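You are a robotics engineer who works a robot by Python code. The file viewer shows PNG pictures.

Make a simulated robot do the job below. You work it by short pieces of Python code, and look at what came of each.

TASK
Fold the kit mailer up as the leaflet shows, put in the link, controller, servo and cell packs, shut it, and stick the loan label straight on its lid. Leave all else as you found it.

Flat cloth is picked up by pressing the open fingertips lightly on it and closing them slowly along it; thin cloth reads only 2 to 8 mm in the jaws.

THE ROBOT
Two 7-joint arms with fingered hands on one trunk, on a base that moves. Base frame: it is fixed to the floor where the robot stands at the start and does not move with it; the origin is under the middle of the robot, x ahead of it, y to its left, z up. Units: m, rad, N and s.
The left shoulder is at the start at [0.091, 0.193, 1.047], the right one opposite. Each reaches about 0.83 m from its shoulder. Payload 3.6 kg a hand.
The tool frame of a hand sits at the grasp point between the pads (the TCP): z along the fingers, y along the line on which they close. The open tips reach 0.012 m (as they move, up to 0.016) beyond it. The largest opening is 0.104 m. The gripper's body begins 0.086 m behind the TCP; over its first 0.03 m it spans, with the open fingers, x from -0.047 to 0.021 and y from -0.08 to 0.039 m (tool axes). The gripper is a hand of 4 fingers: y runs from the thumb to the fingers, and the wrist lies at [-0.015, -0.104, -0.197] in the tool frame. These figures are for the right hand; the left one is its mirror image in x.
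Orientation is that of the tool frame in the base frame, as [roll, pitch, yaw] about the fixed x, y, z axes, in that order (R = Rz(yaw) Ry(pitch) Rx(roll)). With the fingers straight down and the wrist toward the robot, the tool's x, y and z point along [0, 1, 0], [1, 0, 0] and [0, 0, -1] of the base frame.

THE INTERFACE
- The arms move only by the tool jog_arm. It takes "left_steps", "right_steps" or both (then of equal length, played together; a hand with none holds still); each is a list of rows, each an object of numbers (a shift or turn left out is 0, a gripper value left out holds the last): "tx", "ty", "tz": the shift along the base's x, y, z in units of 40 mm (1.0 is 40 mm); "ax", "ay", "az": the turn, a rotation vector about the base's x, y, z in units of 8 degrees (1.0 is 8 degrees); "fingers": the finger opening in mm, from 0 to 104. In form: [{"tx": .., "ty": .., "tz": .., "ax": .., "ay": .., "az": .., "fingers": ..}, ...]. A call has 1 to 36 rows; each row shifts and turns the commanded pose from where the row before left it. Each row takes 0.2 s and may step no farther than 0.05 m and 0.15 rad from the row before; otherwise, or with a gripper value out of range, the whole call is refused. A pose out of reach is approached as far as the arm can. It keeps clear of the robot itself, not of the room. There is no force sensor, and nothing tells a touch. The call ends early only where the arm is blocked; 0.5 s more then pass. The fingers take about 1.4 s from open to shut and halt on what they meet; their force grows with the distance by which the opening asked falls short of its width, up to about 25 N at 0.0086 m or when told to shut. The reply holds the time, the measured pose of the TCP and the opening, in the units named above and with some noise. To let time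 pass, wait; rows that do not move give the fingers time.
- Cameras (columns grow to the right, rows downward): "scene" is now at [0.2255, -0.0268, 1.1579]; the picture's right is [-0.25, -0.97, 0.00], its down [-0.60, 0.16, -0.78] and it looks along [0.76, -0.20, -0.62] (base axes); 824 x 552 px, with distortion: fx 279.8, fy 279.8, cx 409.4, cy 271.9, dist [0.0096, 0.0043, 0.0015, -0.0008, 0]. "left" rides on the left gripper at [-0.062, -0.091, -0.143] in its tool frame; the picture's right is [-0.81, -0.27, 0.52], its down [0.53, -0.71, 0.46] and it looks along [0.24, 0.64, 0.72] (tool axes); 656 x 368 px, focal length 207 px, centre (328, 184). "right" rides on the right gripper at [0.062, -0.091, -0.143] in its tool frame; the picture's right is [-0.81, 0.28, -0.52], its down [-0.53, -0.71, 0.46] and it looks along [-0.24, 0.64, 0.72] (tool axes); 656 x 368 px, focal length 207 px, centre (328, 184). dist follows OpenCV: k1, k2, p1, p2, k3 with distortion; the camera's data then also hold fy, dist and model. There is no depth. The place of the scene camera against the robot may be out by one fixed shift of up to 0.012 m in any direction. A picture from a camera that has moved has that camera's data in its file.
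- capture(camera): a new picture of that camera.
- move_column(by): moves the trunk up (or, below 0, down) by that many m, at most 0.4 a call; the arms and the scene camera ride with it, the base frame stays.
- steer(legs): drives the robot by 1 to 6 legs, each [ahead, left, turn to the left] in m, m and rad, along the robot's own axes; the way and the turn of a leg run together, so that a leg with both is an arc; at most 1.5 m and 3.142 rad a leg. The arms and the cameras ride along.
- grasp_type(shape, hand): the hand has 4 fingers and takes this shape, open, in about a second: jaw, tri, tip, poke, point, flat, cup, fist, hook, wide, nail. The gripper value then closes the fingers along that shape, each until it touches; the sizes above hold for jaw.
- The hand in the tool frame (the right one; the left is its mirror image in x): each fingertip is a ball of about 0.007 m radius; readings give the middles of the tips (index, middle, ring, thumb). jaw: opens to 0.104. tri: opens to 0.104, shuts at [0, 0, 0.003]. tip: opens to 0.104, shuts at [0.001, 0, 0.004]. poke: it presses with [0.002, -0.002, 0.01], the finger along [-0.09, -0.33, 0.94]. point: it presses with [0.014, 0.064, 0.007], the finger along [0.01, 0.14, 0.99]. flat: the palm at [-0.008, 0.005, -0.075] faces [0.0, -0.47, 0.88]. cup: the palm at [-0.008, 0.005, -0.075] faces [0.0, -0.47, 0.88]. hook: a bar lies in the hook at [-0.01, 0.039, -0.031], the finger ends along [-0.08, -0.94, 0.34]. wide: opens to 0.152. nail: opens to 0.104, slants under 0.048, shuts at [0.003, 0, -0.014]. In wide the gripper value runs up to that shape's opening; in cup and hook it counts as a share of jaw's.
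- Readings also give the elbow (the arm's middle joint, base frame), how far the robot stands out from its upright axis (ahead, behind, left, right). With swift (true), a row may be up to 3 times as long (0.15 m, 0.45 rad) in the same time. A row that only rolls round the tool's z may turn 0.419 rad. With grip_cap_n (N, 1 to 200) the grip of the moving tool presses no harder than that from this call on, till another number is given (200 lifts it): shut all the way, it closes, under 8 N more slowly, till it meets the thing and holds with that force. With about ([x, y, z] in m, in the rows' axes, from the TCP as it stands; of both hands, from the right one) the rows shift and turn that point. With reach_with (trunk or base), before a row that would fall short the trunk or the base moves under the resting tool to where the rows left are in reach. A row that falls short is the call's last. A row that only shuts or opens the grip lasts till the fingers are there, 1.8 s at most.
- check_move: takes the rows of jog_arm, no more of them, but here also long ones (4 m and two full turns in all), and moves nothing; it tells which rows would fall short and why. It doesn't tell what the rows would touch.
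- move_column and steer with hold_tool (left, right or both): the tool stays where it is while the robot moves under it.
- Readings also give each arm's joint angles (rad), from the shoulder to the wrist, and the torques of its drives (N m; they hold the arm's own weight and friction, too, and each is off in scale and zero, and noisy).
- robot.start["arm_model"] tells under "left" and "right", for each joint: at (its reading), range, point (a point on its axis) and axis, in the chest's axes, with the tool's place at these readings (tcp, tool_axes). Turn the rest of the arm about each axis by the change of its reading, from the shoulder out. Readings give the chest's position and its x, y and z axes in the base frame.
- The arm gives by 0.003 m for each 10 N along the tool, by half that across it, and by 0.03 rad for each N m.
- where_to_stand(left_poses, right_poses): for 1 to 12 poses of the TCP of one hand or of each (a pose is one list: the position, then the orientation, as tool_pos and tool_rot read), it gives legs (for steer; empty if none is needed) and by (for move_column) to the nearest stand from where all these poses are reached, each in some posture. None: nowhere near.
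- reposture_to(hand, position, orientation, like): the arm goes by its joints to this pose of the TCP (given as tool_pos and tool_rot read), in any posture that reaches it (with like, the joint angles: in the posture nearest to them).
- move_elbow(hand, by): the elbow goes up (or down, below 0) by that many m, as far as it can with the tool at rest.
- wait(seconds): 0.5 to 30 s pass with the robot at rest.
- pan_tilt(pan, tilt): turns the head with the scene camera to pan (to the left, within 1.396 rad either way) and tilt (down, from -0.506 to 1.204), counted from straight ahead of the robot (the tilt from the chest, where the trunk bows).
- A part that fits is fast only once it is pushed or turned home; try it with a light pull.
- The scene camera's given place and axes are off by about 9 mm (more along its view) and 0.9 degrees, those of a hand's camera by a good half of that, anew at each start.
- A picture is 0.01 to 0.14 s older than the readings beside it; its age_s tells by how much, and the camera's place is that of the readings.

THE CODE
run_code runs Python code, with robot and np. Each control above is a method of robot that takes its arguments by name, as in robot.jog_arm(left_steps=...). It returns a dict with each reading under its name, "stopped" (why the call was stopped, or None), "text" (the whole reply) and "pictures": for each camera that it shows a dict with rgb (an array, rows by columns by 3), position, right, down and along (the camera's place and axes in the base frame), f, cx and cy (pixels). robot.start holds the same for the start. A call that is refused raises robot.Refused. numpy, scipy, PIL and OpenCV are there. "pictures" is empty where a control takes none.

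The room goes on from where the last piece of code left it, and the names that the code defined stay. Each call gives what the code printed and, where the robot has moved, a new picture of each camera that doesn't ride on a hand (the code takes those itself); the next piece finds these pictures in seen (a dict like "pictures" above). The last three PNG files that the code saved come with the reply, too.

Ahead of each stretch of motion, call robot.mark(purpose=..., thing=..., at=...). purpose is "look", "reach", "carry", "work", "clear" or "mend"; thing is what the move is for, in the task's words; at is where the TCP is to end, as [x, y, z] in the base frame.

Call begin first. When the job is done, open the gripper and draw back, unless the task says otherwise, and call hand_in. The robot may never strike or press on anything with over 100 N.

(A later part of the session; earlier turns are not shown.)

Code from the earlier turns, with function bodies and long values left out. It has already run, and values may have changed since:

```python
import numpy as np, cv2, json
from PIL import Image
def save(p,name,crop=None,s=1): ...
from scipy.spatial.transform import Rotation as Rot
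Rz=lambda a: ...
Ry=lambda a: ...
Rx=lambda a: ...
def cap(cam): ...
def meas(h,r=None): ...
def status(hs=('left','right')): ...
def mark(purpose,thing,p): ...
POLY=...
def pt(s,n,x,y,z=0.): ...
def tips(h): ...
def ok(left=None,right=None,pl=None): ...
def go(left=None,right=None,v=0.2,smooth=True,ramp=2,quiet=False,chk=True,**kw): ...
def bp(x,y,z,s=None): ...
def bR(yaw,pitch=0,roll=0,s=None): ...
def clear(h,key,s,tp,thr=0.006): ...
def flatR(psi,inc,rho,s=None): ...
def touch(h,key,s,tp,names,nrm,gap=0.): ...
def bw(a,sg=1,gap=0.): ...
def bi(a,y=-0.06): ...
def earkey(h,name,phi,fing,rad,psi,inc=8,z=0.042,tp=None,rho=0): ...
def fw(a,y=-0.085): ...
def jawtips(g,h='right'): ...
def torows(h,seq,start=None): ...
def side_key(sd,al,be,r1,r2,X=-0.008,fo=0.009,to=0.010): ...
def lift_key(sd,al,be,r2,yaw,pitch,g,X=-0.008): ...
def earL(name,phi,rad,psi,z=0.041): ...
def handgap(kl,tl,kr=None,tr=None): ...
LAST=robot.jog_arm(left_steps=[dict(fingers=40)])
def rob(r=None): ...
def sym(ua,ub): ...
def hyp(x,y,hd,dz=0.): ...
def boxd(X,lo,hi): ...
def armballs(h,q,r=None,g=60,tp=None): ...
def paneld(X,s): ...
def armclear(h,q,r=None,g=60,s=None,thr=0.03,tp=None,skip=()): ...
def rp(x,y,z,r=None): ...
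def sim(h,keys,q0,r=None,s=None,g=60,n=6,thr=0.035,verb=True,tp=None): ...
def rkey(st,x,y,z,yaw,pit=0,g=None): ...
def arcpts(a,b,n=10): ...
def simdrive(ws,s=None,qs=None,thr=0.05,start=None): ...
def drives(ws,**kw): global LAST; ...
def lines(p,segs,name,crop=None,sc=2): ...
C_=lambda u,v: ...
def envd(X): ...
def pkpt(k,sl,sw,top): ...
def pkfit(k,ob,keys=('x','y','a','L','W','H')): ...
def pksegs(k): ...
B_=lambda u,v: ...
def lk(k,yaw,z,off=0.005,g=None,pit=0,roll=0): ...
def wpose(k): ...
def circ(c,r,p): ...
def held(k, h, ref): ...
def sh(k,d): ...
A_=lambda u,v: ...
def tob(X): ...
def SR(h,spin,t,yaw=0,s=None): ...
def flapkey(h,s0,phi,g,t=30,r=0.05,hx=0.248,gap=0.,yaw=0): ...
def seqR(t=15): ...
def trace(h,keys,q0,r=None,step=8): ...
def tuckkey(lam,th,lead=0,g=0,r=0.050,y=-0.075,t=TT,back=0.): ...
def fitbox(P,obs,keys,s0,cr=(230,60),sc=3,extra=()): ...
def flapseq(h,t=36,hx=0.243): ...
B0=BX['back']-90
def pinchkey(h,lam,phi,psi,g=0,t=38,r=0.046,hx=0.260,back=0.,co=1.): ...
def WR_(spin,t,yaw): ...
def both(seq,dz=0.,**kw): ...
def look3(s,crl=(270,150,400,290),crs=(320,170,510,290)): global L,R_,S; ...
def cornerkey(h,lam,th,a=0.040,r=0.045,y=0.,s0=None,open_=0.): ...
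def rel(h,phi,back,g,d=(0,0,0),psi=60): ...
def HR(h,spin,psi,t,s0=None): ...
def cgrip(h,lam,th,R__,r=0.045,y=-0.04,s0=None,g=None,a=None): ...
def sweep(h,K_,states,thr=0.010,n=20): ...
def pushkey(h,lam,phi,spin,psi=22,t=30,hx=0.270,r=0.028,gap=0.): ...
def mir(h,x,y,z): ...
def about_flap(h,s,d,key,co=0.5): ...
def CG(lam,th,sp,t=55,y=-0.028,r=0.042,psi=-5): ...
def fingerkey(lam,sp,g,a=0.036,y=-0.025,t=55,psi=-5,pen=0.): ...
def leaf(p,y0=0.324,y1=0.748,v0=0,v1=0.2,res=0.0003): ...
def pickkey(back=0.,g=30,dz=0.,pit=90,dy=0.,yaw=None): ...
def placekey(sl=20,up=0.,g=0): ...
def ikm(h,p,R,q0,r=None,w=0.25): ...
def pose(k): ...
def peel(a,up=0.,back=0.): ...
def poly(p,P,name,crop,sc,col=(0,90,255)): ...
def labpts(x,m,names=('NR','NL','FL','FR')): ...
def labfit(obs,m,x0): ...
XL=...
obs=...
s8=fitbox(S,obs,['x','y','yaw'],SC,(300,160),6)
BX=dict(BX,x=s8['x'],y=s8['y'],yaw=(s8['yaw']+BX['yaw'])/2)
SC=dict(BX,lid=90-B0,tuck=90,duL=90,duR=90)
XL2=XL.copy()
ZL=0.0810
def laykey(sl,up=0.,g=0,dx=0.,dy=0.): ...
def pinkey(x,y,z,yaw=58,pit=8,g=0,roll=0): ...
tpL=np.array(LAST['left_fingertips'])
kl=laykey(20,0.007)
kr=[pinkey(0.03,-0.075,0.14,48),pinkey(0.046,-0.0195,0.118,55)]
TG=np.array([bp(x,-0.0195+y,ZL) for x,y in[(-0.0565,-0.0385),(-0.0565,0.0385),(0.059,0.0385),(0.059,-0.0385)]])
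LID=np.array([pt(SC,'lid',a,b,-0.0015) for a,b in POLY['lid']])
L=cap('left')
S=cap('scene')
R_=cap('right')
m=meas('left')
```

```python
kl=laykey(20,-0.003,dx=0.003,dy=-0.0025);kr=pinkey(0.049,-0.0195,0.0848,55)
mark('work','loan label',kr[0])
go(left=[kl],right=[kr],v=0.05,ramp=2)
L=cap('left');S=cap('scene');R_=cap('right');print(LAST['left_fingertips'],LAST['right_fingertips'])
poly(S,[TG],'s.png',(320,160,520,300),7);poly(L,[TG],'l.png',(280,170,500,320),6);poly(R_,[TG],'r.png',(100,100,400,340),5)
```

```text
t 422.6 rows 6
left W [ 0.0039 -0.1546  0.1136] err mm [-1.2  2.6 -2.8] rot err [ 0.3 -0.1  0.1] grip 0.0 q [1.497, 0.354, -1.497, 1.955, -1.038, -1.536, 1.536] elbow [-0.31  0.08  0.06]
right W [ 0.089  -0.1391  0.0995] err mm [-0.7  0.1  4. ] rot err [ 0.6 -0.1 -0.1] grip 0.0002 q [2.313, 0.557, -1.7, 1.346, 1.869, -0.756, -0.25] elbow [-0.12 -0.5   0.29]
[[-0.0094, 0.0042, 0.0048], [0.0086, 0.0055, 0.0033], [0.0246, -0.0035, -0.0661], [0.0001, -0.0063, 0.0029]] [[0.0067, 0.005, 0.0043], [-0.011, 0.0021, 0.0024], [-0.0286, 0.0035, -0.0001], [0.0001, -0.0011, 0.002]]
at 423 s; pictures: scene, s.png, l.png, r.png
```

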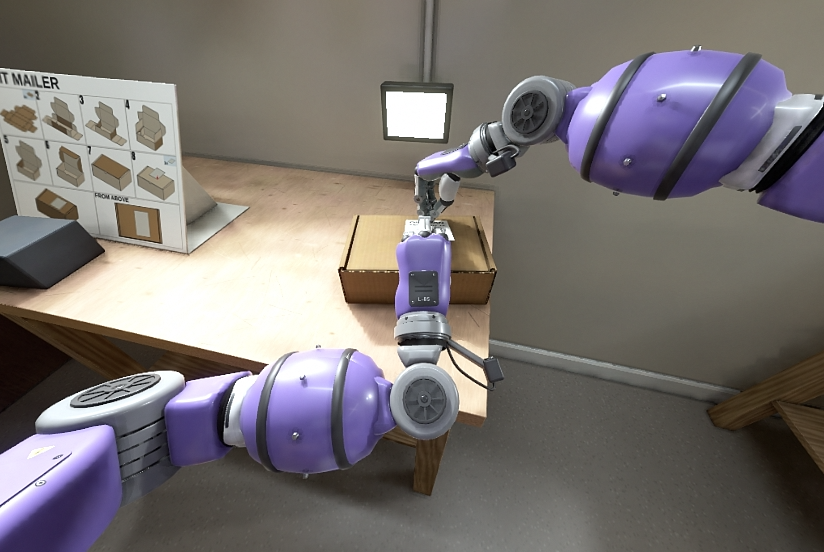

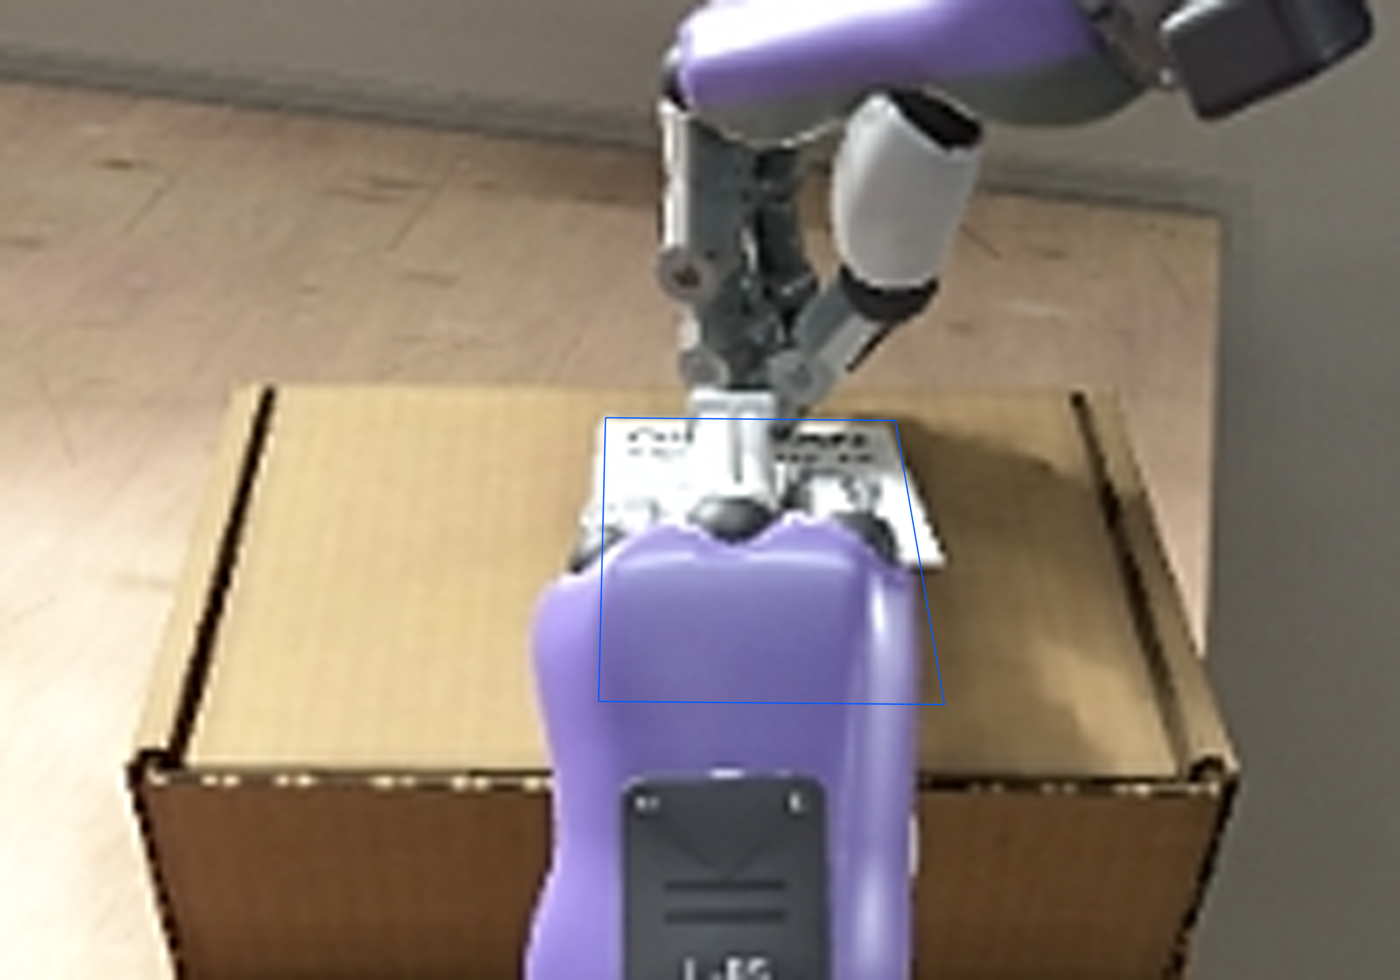

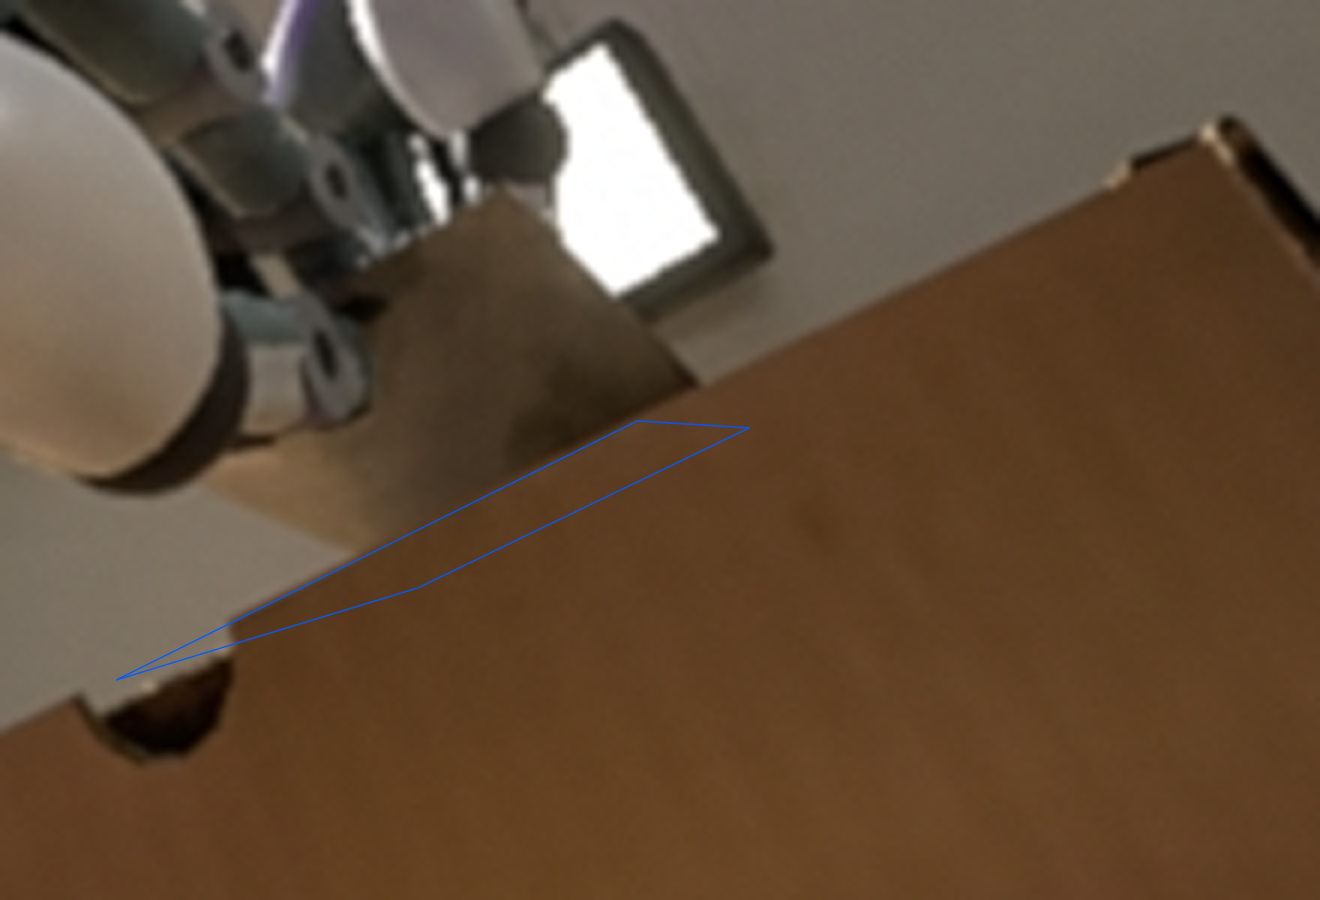

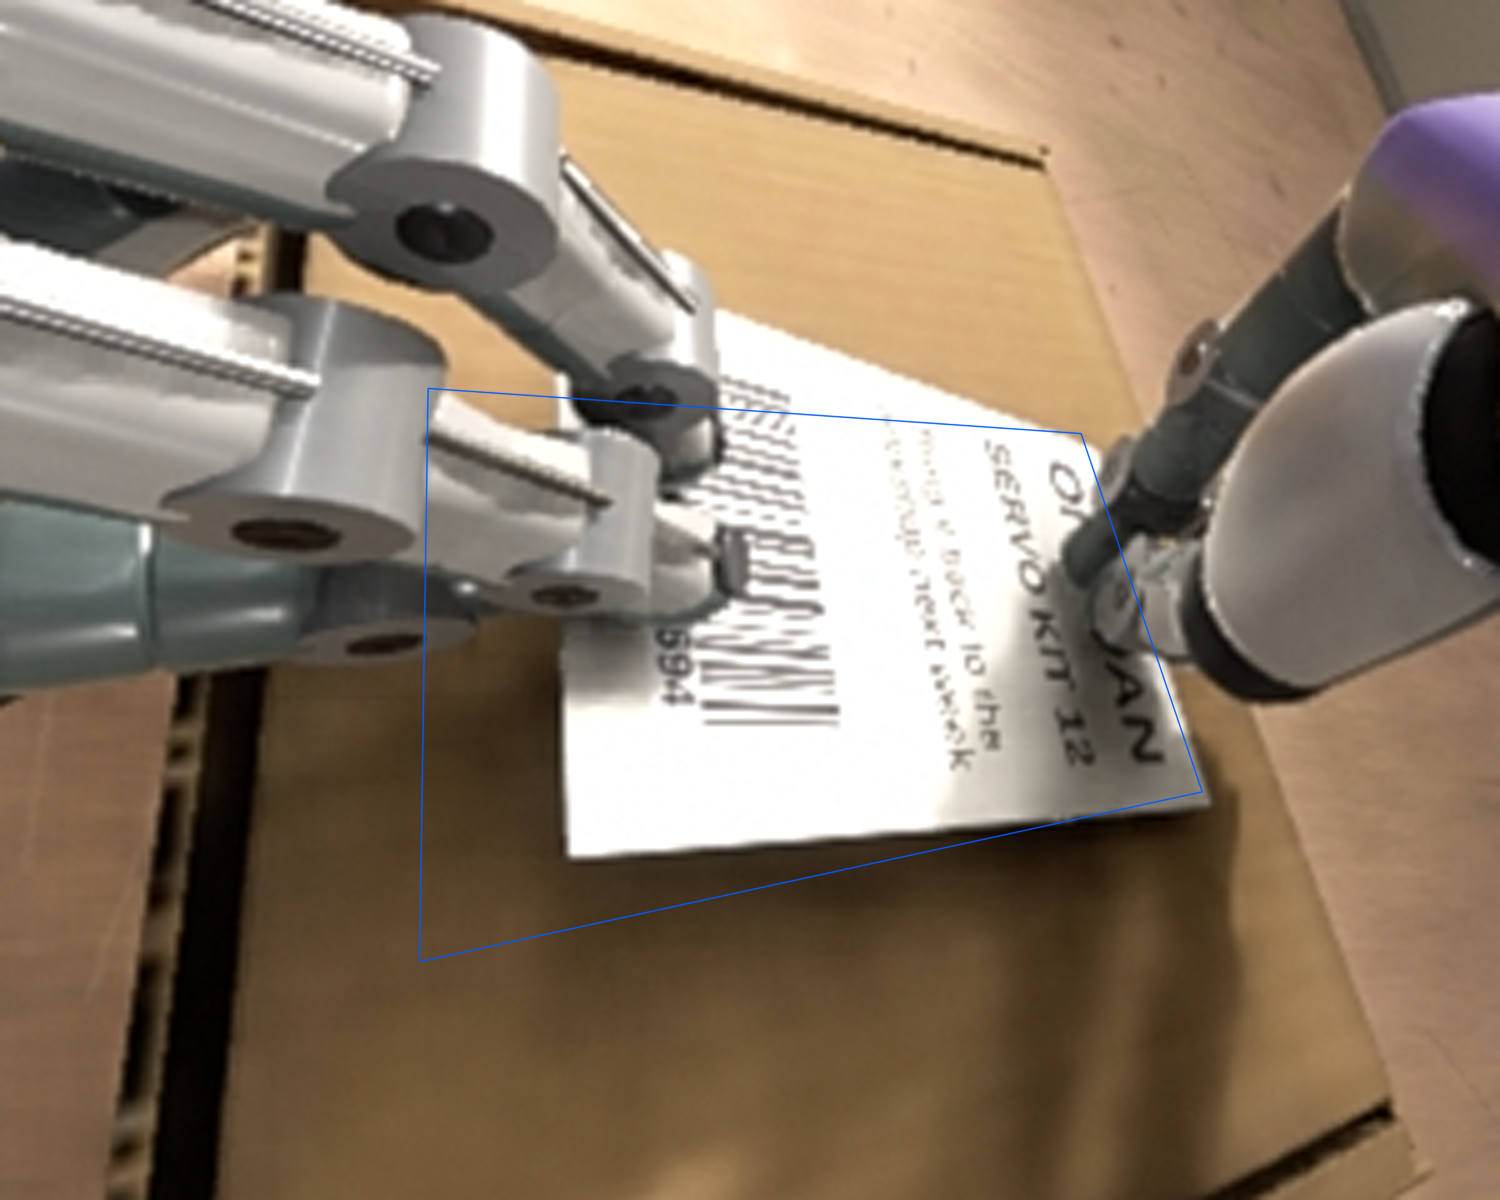

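```python
bx=Rz(BX['yaw'])@np.array([1.,0,0])
KLw=[(kl[0]+[0,0,0.001]-bx*0.002,kl[1],16),(kl[0]+[0,0,0.002]-bx*0.025,kl[1],17),(kl[0]+[0,0,0.006]-bx*0.045,kl[1],17)]
sweep('left',KLw,[SC],0.008);sim('left',KLw,LAST['left_joint angles'],g=17)
mark('work','loan label',pinkey(0.049,-0.0195,0.078,55)[0])
go(left=KLw[:1],right=[pinkey(0.049,-0.0195,0.0833,55)],v=0.004,ramp=0,quiet=True)
go(left=KLw[1:],right=[pinkey(0.0485,-0.0195,0.0775,55)],v=0.045,ramp=2)
L=cap('left');S=cap('scene');R_=cap('right');print(LAST['left_fingertips'],LAST['right_fingertips'])
poly(S,[TG],'s.png',(320,160,520,300),7);poly(R_,[TG],'r.png',(100,100,400,340),5)
```

```text
left 0.0 [-0.043 -0.02   0.117] 14 [['front:T3 7']]
left 0.01 [-0.044 -0.02   0.118] 16 [['front:T3 7']]
left 0.01 [-0.046 -0.02   0.118] 16 [['front:T3 7']]
left 0.01 [-0.049 -0.02   0.118] 16 [['front:T3 7']]
left 0.02 [-0.054 -0.02   0.118] 16 [['front:T2 8']]
left 0.02 [-0.057 -0.02   0.118] 16 [['front:T2 8']]
left 0.02 [-0.059 -0.02   0.118] 16 [['front:T2 8']]
[ 0.003 -0.158  0.117] q [ 1.5   0.34 -1.49  1.96 -1.03 -1.54  1.52] err 0.000 el [-0.31  0.08  0.06] {'table:wrist': 22, 'table:egg': 23}
[-0.019 -0.163  0.118] q [ 1.48  0.35 -1.51  2.03 -1.06 -1.59  1.48] err 0.000 el [-0.31  0.08  0.06] {'table:egg': 26}
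[-0.039 -0.167  0.122] q [ 1.46  0.34 -1.53  2.09 -1.09 -1.63  1.43] err 0.000 el [-0.31  0.08  0.05] {}
t 427.0 rows 7
left W [-0.04   -0.1644  0.1199] err mm [-1.3  3.1 -2.5] rot err [ 0.3 -0.1  0.2] grip 0.0163 q [1.452, 0.358, -1.531, 2.094, -1.1, -1.623, 1.431] elbow [-0.32  0.08  0.05]
right W [ 0.0903 -0.1397  0.0903] err mm [ 1.1 -0.3  2.1] rot err [ 0.4 -0.1 -0.1] grip 0.0002 q [2.3, 0.559, -1.702, 1.349, 1.857, -0.745, -0.248] elbow [-0.12 -0.5   0.28]
[[-0.0091, 0.0148, 0.0041], [0.0085, 0.0155, 0.0038], [0.0251, -0.0073, -0.0554], [0.0004, -0.0162, 0.0036]] [[0.0081, 0.0055, 0.0038], [-0.011, 0.0021, 0.0024], [-0.0286, 0.0035, -0.0001], [-0.0007, -0.0009, 0.0008]]
at 427 s; pictures: scene, s.png, r.png
```

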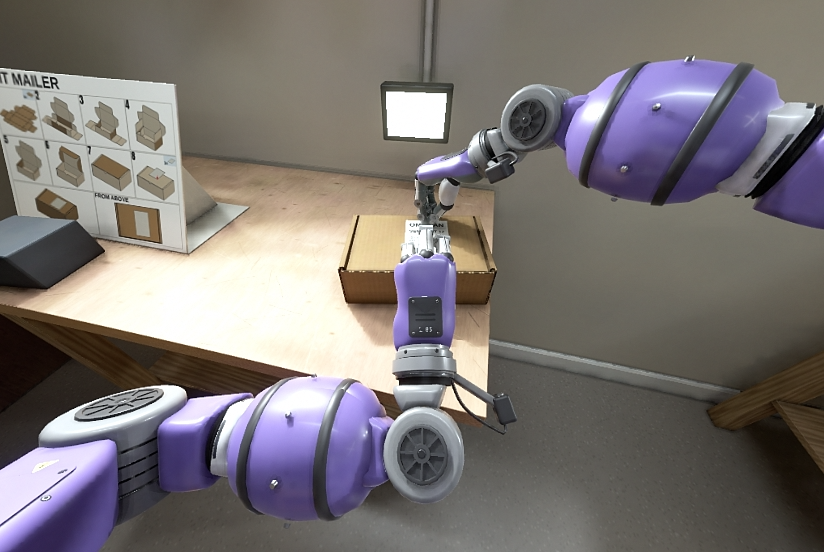

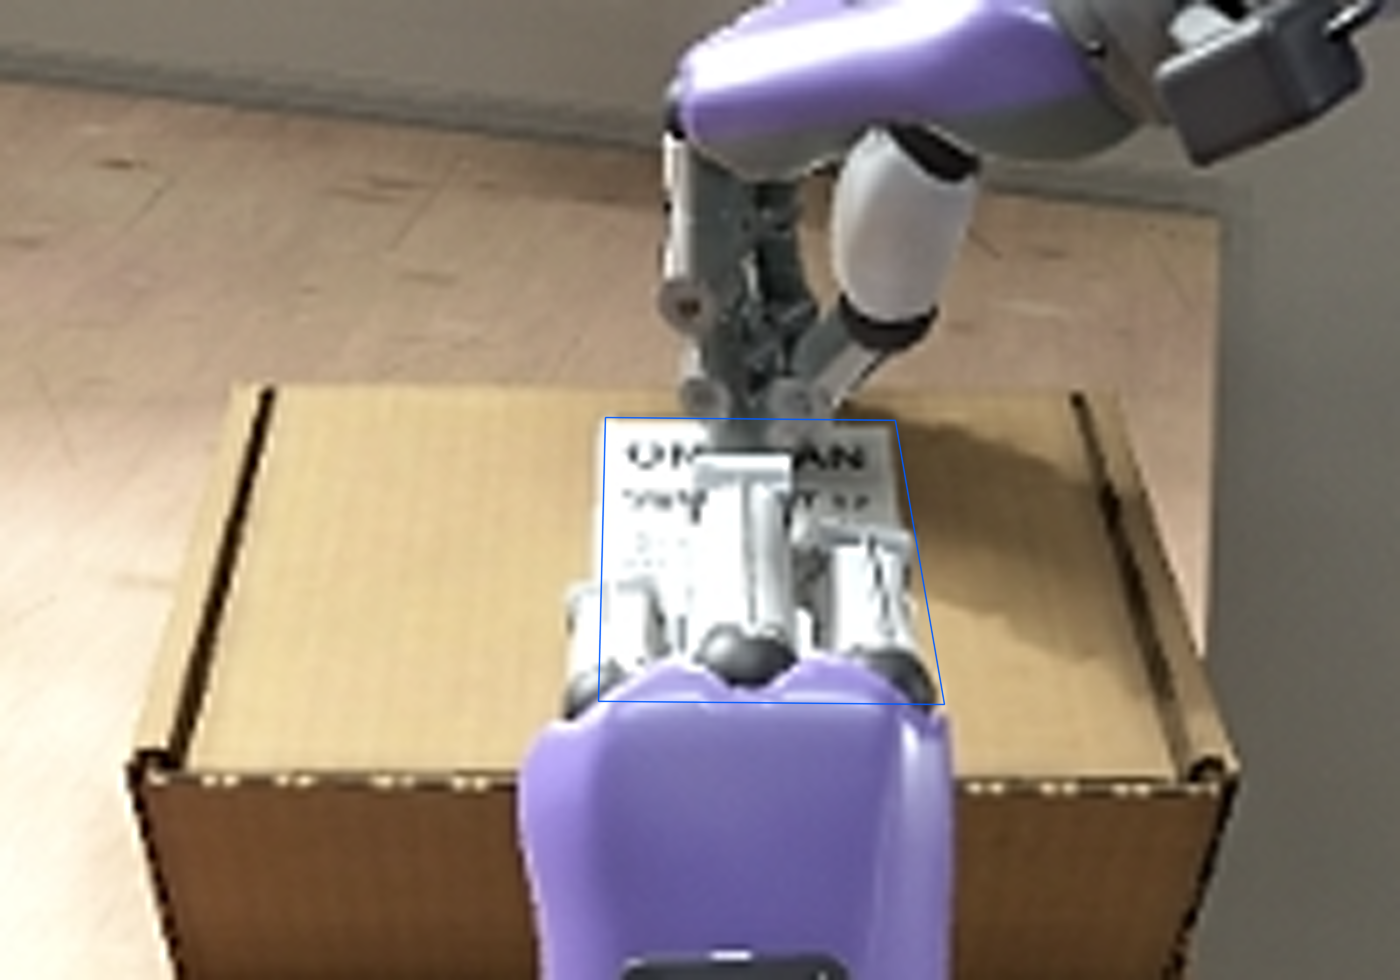

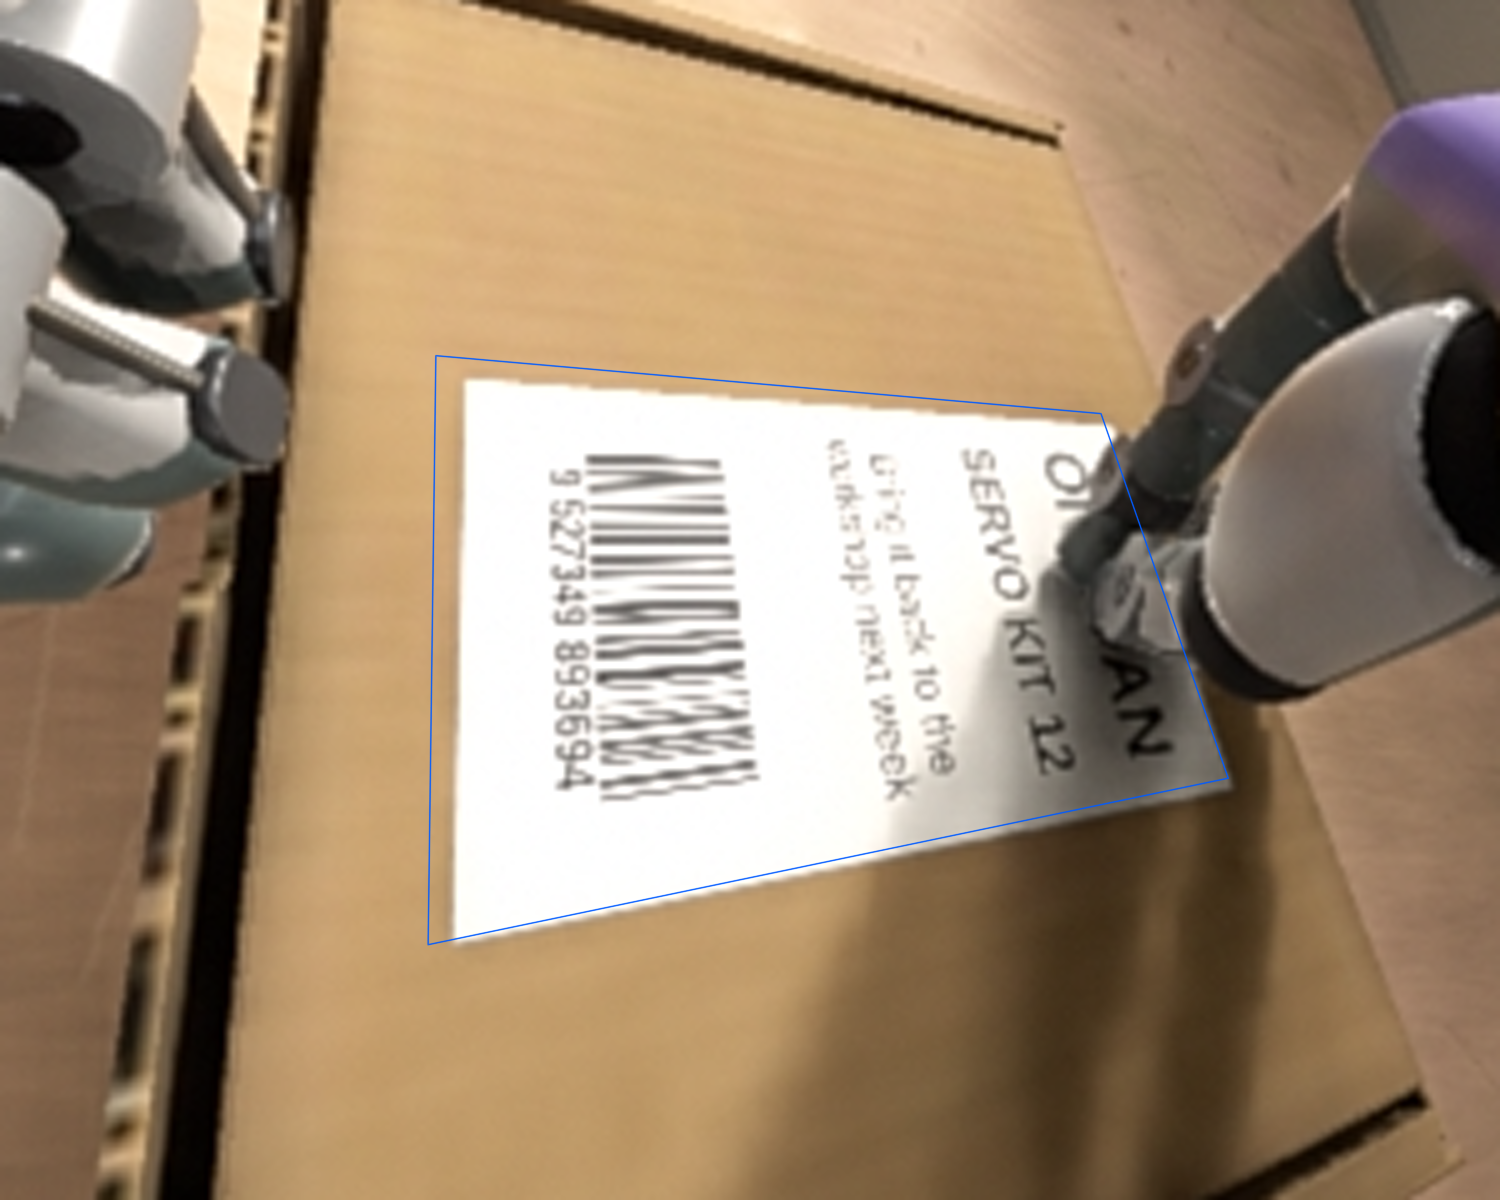

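```python
surf=lambda x:0.0783+0.028*x
def rubkey(x,y,pen,yaw=25,pit=8,roll=6):
    R__=bR(yaw,pit)@Ry(roll);return (bp(x,y,surf(x)+0.007-pen)-R__@[-0.0105,0.003,0.003],R__,0)
def holdkey(dz,g=0,x=0.0,y=0.078):
    R__=bR(-55,18);return (bp(x,y,surf(x)+0.007+dz)-R__@[0,0,0.0035],R__,g)
KH=[(bp(-0.065,0.035,0.135),bR(-22,50),10),holdkey(0.022,2,-0.008,0.074),holdkey(-0.005)]
sweep('left',KH[:2],[SC],0.010);qh=trace('left',KH,LAST['left_joint angles']);sim('left',KH,LAST['left_joint angles'],g=0)
cy=-0.0195
ST_=[rubkey(0.03,cy+0.008,0.003,42),rubkey(0.0,cy+0.017,0.003,30),rubkey(-0.04,cy+0.017,0.003),rubkey(-0.046,cy,0.003),rubkey(-0.04,cy-0.018,0.003),rubkey(0.0,cy-0.018,0.003),rubkey(0.045,cy-0.018,0.003),rubkey(0.049,cy,0.003),rubkey(0.045,cy+0.018,0.003)]
trace('right',ST_,LAST['right_joint angles'])
print([handgap(KH[-1],jawtips(0,'left'),k,jawtips(0)) for k in ST_]);print([handgap(k,jawtips(10,'left')) for k in KH])
print(ok(left=KH),ok(right=ST_))
```

```text
err 0.000 maxstep 0.50 min|q6| 0.46 elbow-table 0.081 qmin [ 1.5  0.4 -1.7  1.7 -1.1 -1.6 -0.2] qmax [ 2.3  1.  -1.4  2.4  1.7 -0.5  1.4] end [ 2.2  0.8 -1.6  1.7  1.7 -0.6 -0.2]
[-0.031 -0.109  0.135] q [ 1.72  0.83 -1.35  2.37 -0.19 -1.1   1.4 ] err 0.000 el [-0.36  0.2   0.15] {}
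[ 0.015 -0.057  0.11 ] q [ 2.21  0.84 -1.57  1.71  1.73 -0.64 -0.16] err 0.000 el [-0.34  0.21  0.26] {}
[ 0.022 -0.051  0.084] q [ 2.16  0.83 -1.57  1.67  1.73 -0.6  -0.23] err 0.000 el [-0.34  0.21  0.25] {}
err 0.000 maxstep 0.33 min|q6| 0.65 elbow-table 0.304 qmin [ 2.3  0.5 -1.8  1.3  1.  -0.9 -0.2] qmax [ 2.4  0.7 -1.7  2.   1.9 -0.7  1.2] end [ 2.4  0.5 -1.8  1.6  1.3 -0.8  0.9]
[0.033, 0.016, 0.028, 0.045, 0.058, 0.052, 0.069, 0.055, 0.039]
[0.084, 0.049, 0.047]
True True
at 427 s; pictures: scene
```

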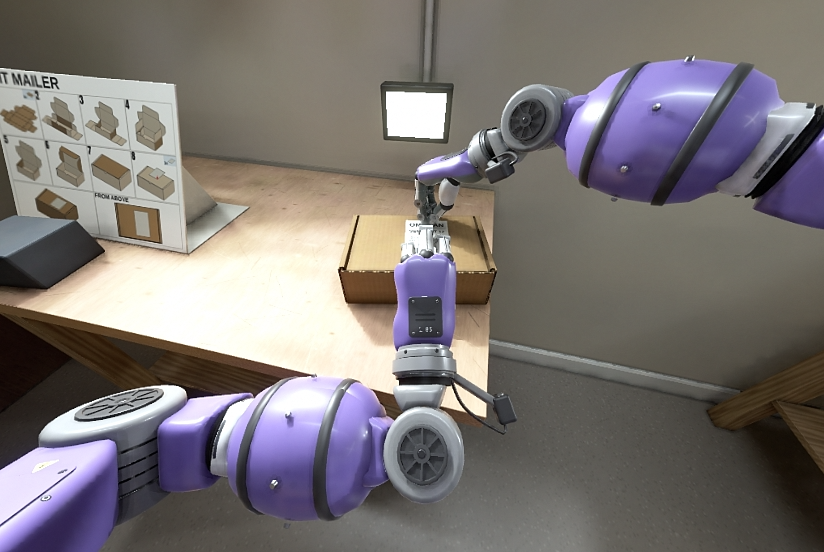

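```python
def holdkey(dz,g=0,x=0.0,y=0.090):
    R__=bR(-42,22)@Ry(0);R__=Rz(BX['yaw'])@Rx(-8)@Rz(-BX['yaw'])@R__;return (bp(x,y,surf(x)+0.007+dz)-R__@[0,0,0.0035],R__,g)
KH=[(bp(-0.065,0.04,0.135),bR(-18,52),8),holdkey(0.020,0,-0.008,0.087),holdkey(-0.005)]
ST_=[rubkey(0.025,cy+0.008,0.004,45),rubkey(0.0,cy+0.015,0.003,35),rubkey(-0.04,cy+0.016,0.003,30),rubkey(-0.046,cy,0.003,30),rubkey(-0.04,cy-0.018,0.003,30),rubkey(0.0,cy-0.018,0.003,30),rubkey(0.043,cy-0.018,0.003,30),rubkey(0.047,cy,0.003,30),rubkey(0.045,cy+0.017,0.003,30)]
gaps=[handgap(KH[-1],jawtips(0,'left'),k,jawtips(0)) for k in ST_];print(gaps,clear('left',holdkey(0),SC,jawtips(0,'left'),0.008))
trace('left',KH,LAST['left_joint angles']);sweep('left',KH[:2],[SC],0.010)
assert min(gaps)>0.024
mark('work','loan label',ST_[-1][0])
go(left=KH,right=[pinkey(0.0485,-0.0195,0.0728,55)],v=0.17,ramp=3)
Ra=cap('right');Sa=cap('scene');print(LAST['left_fingertips'],LAST['right_fingertips'])
go(right=ST_[:1],v=0.05,ramp=1);status()
Rb=cap('right');Sb=cap('scene');print(LAST['left_fingertips'],LAST['right_fingertips'])
Image.fromarray(np.vstack([poly(p,[TG],None,(320,190,520,310),6) for p in(Sa,Sb)])).save('s.png');poly(Rb,[TG],'r.png',(100,100,420,360),4)
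```

```text
[0.046, 0.037, 0.047, 0.064, 0.077, 0.071, 0.082, 0.069, 0.054] ['lid:T0 -7', 'duL:R0 1', 'soL:R0 4', 'spL:R0 -0', 'siL:R0 -0']
err 0.000 maxstep 0.55 min|q6| 0.33 elbow-table 0.083 qmin [ 1.5  0.4 -1.7  1.8 -1.1 -1.6  0.4] qmax [ 2.2  1.  -1.3  2.4  1.3 -0.3  1.4] end [ 2.2  0.9 -1.7  1.8  1.3 -0.3  0.4]
t 430.5 rows 15
left W [ 0.0183 -0.0374  0.0891] err mm [-0.5  1.8  5.7] rot err [-0.6 -0.7 -0.3] grip 0.0 q [2.286, 0.941, -1.848, 1.833, 1.262, -0.241, 0.457] elbow [-0.37  0.22  0.27]
right W [ 0.0901 -0.1397  0.09  ] err mm [ 0.9 -0.3  6.5] rot err [ 0.7 -0.5 -0.1] grip 0.0002 q [2.288, 0.559, -1.702, 1.346, 1.854, -0.737, -0.253] elbow [-0.12 -0.5   0.28]
[[-0.0087, 0.005, 0.005], [0.0086, 0.0028, 0.0032], [0.0246, -0.0073, -0.0588], [-0.0012, -0.0006, 0.0021]] [[0.0081, 0.0055, 0.0038], [-0.011, 0.0021, 0.0024], [-0.0286, 0.0035, -0.0001], [-0.0007, -0.0009, 0.0008]]
t 432.4 rows 8
right W [ 0.0584 -0.1323  0.0903] err mm [ 1.3 -1.3  4.7] rot err [ 0.3 -0.6 -0.1] grip 0.0002 q [2.372, 0.593, -1.813, 1.527, 1.71, -0.644, 0.169] elbow [-0.13 -0.51  0.3 ]
left W [ 0.0187 -0.0372  0.0891] err mm [-0.1  2.   5.7] rot err [-0.3 -0.9 -0.1] grip 0.0 q [2.286, 0.942, -1.847, 1.833, 1.26, -0.243, 0.459] elbow [-0.37  0.23  0.27]
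right W [ 0.0584 -0.1323  0.0903] err mm [ 1.3 -1.3  4.7] rot err [ 0.3 -0.6 -0.1] grip 0.0002 q [2.372, 0.593, -1.813, 1.527, 1.71, -0.644, 0.169] elbow [-0.13 -0.51  0.3 ]
[[-0.0094, 0.0052, 0.0031], [0.0095, 0.0027, 0.0025], [0.0257, -0.0044, -0.0655], [-0.0012, -0.0006, 0.0021]] [[0.0081, 0.0055, 0.0038], [-0.0106, 0.0008, 0.0027], [-0.0286, 0.0035, -0.0001], [-0.0007, -0.0009, 0.0008]]
at 432 s; pictures: scene, s.png, r.png
```

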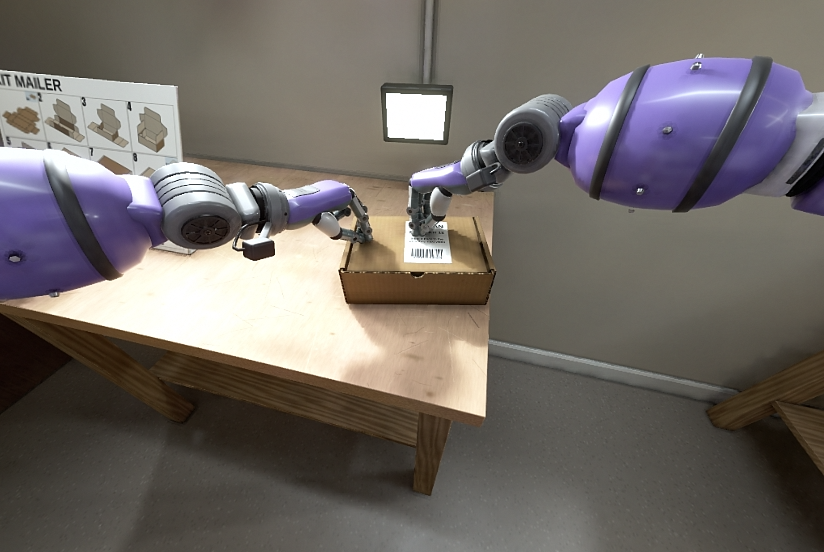

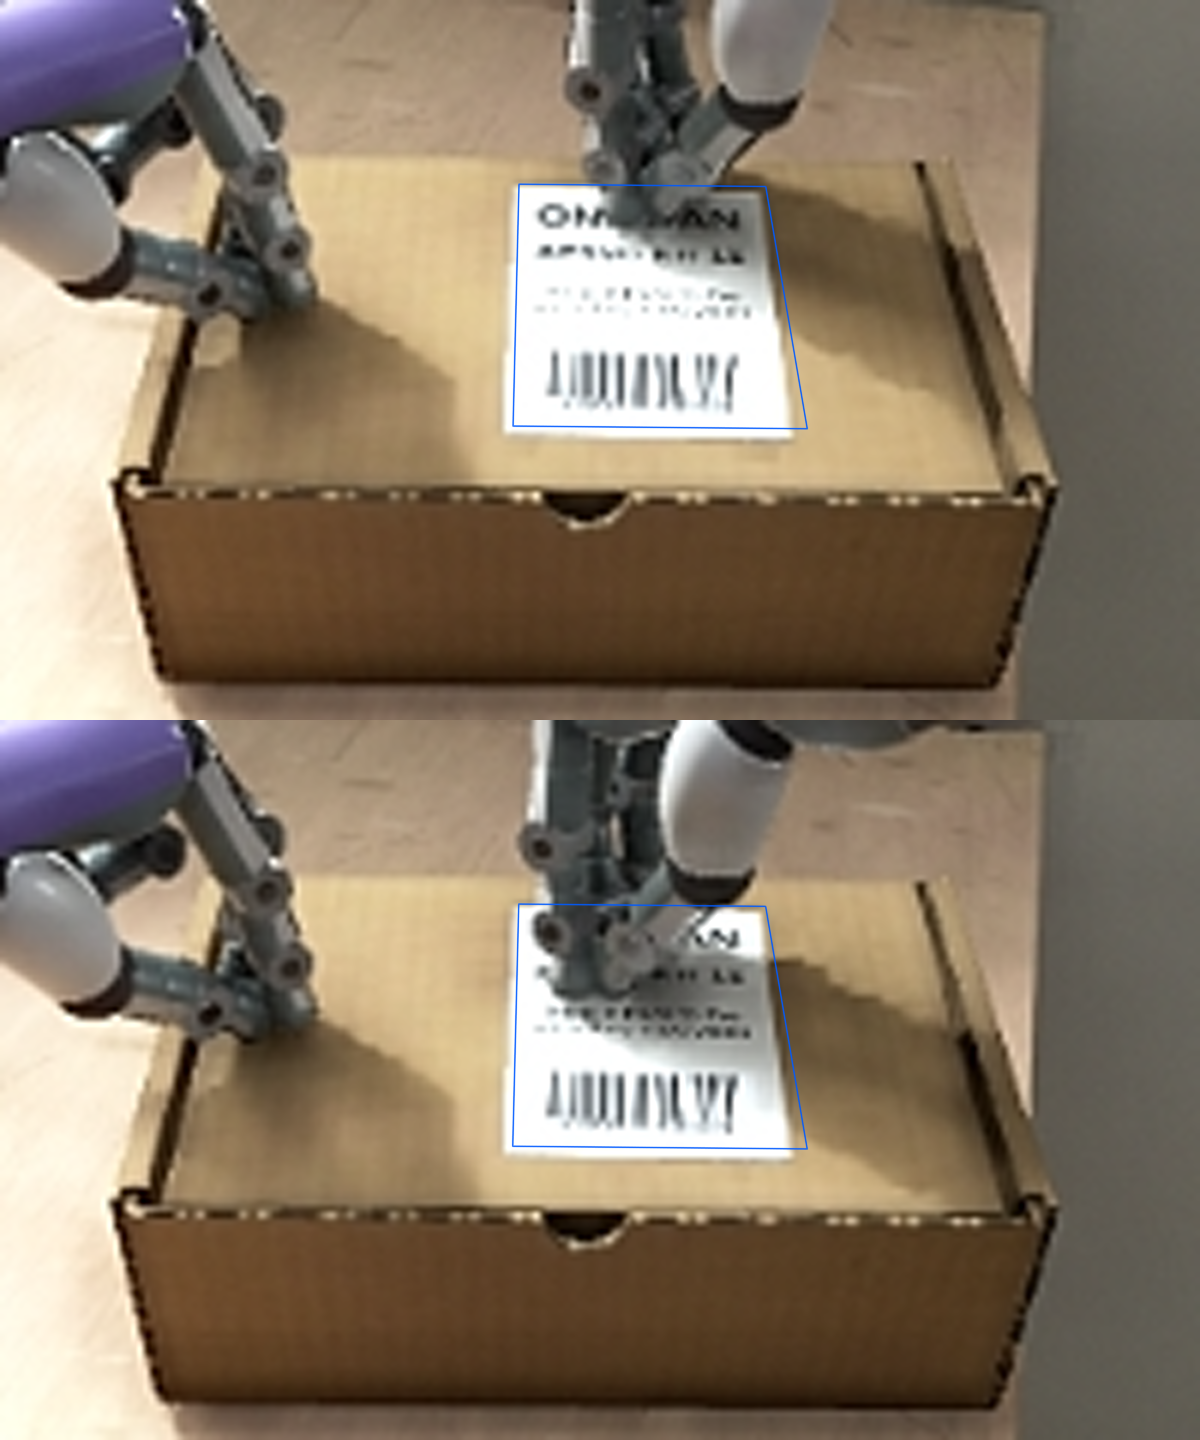

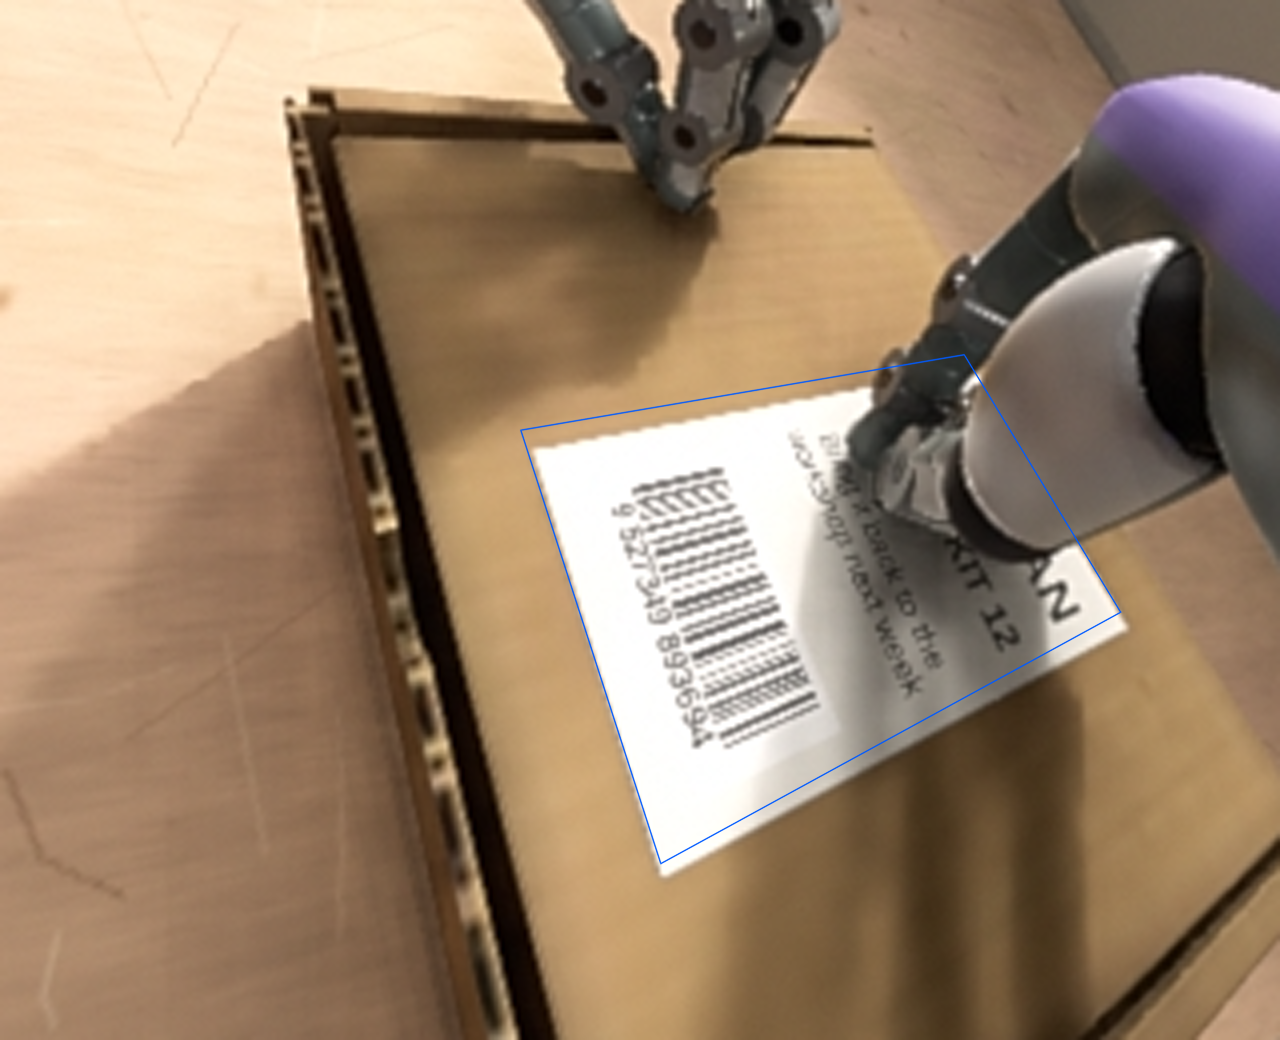

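```python
ST2=[sh(k,[0,0,-0.001]) for k in ST_[1:]]
go(right=ST2,v=0.085,ramp=2);status()
Rb=cap('right');Sb=cap('scene')
poly(Sb,[TG],'s.png',(320,190,520,310),6)
```

```text
t 436.3 rows 18
right W [ 0.0762 -0.1175  0.0904] err mm [ 0.7 -2.5  4.2] rot err [-0.2 -0.3 -0.1] grip 0.0002 q [2.45, 0.501, -1.946, 1.531, 1.412, -0.621, 0.716] elbow [-0.13 -0.48  0.32]
left W [ 0.0186 -0.035   0.0893] err mm [-0.2  4.1  5.9] rot err [-0.2 -0.9 -0.1] grip 0.0 q [2.272, 0.937, -1.847, 1.826, 1.246, -0.236, 0.464] elbow [-0.37  0.22  0.27]
right W [ 0.0762 -0.1175  0.0904] err mm [ 0.7 -2.5  4.2] rot err [-0.2 -0.3 -0.1] grip 0.0002 q [2.45, 0.501, -1.946, 1.531, 1.412, -0.621, 0.716] elbow [-0.13 -0.48  0.32]
at 436 s; pictures: scene, s.png
```

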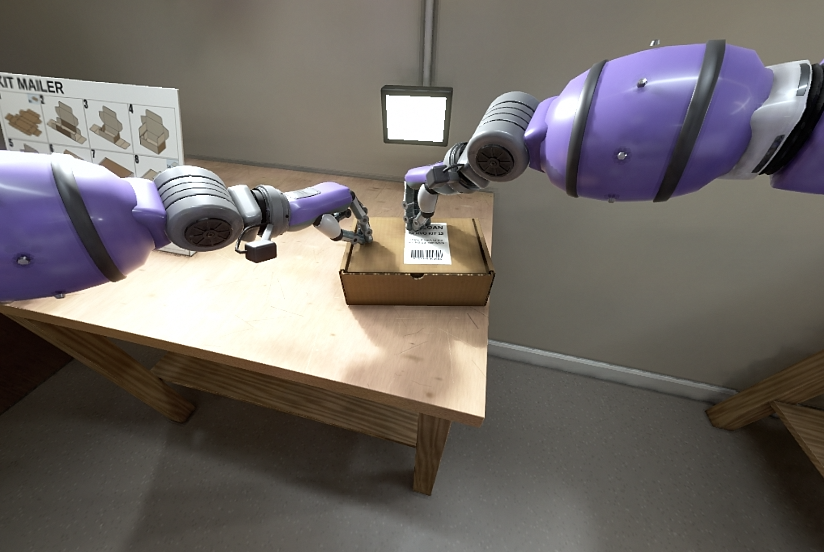

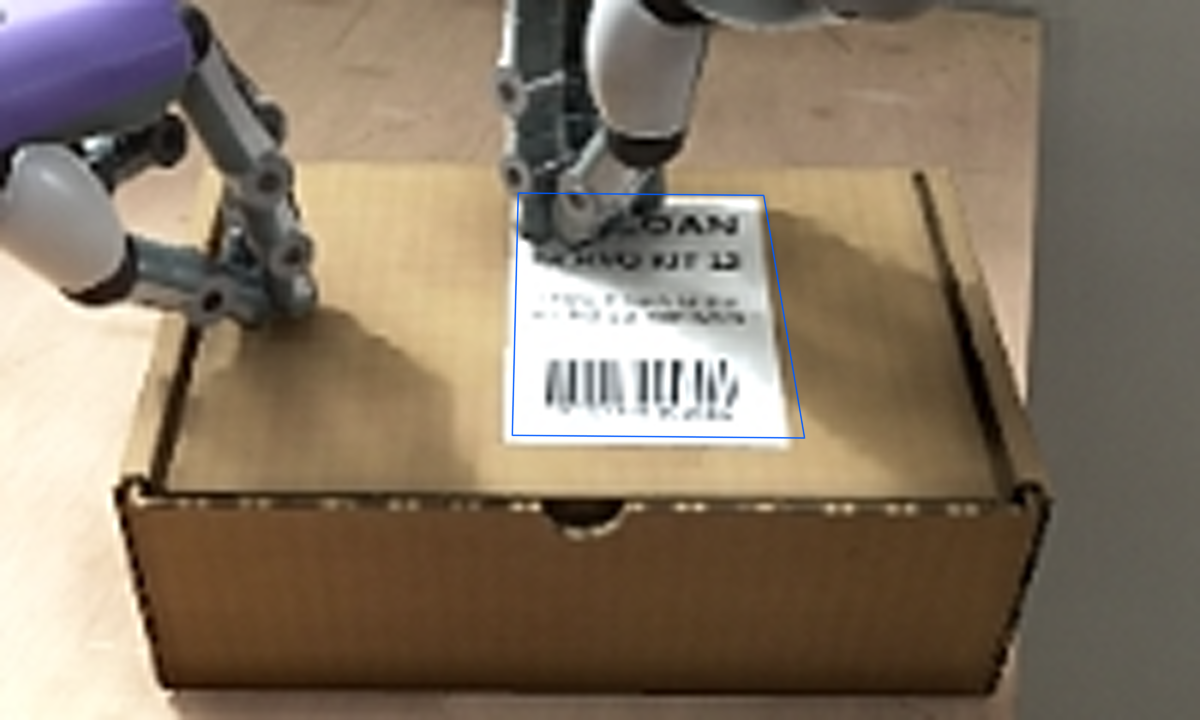

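```python
kh=holdkey(-0.005)
KLe=[sh(kh,[0,0,0.03])[:2]+(0,),(bp(-0.03,0.125,0.165),bR(-40,14),50),(bp(-0.07,0.16,0.20),bR(-36,10),90)]
KRe=[sh(ST2[-1],[0,0,0.03])[:2]+(0,),(bp(0.0,-0.075,0.165),bR(33,9),50),(bp(-0.06,-0.16,0.20),bR(36,10),90)]
trace('left',KLe,LAST['left_joint angles']);trace('right',KRe,LAST['right_joint angles']);sweep('left',KLe[1:],[SC],0.0);sim('left',KLe,LAST['left_joint angles'],g=90,thr=0.05)
mark('clear','kit mailer',KRe[-1][0])
go(left=KLe,right=KRe,v=0.15,ramp=3)
S=cap('scene');L=cap('left');R_=cap('right');status()
save(S,'s.png',(320,190,520,320),7);save(L,'l.png',None,2);save(R_,'r.png',None,2)
```

```text
err 0.000 maxstep 0.20 min|q6| 0.24 elbow-table 0.270 qmin [ 2.3  0.9 -1.8  1.8  1.2 -0.9  0.3] qmax [ 2.7  1.1 -1.8  2.   1.6 -0.2  0.5] end [ 2.7  1.1 -1.8  2.   1.6 -0.9  0.4]
err 0.000 maxstep 0.11 min|q6| 0.62 elbow-table 0.332 qmin [ 2.4  0.5 -1.9  1.5  1.4 -0.9  0.3] qmax [ 2.7  1.1 -1.9  1.9  1.7 -0.6  0.7] end [ 2.7  1.1 -1.9  1.9  1.7 -0.9  0.3]
left 0.0 [-0.001  0.091  0.083] 0 [['lid:T0 -9', 'duL:R0 -4', 'spL:R0 -5', 'siL:R0 -5']]
left 0.01 [-0.002  0.093  0.092] 4 [['lid:T0 -4']]
[ 0.019 -0.039  0.113] q [ 2.34  0.93 -1.85  1.83  1.35 -0.29  0.42] err 0.000 el [-0.37  0.22  0.29] {}
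[-0.017 -0.013  0.165] q [ 2.57  0.95 -1.84  1.88  1.56 -0.68  0.31] err 0.000 el [-0.39  0.22  0.33] {}
[-0.064  0.012  0.2  ] q [ 2.7   1.06 -1.82  1.98  1.63 -0.87  0.35] err 0.000 el [-0.43  0.23  0.34] {}
t 439.2 rows 12
left W [-0.0646  0.0148  0.1973] err mm [-0.5  3.  -2.7] rot err [-0.1 -0.3 -0.1] grip 0.0771 q [2.611, 1.079, -1.702, 1.988, 1.6, -0.925, 0.346] elbow [-0.42  0.24  0.32]
right W [ 0.0174 -0.297   0.1998] err mm [-1.5  0.4 -0.2] rot err [ 0.  -0.1 -0.1] grip 0.0811 q [2.632, 1.107, -1.723, 1.962, 1.625, -0.934, 0.305] elbow [-0.21 -0.65  0.32]
left W [-0.0646  0.0148  0.1973] err mm [-0.5  3.  -2.7] rot err [-0.1 -0.3 -0.1] grip 0.0771 q [2.611, 1.079, -1.702, 1.988, 1.6, -0.925, 0.346] elbow [-0.42  0.24  0.32]
right W [ 0.0174 -0.297   0.1998] err mm [-1.5  0.4 -0.2] rot err [ 0.  -0.1 -0.1] grip 0.0811 q [2.632, 1.107, -1.723, 1.962, 1.625, -0.934, 0.305] elbow [-0.21 -0.65  0.32]
at 439 s; pictures: scene, s.png, l.png, r.png
```

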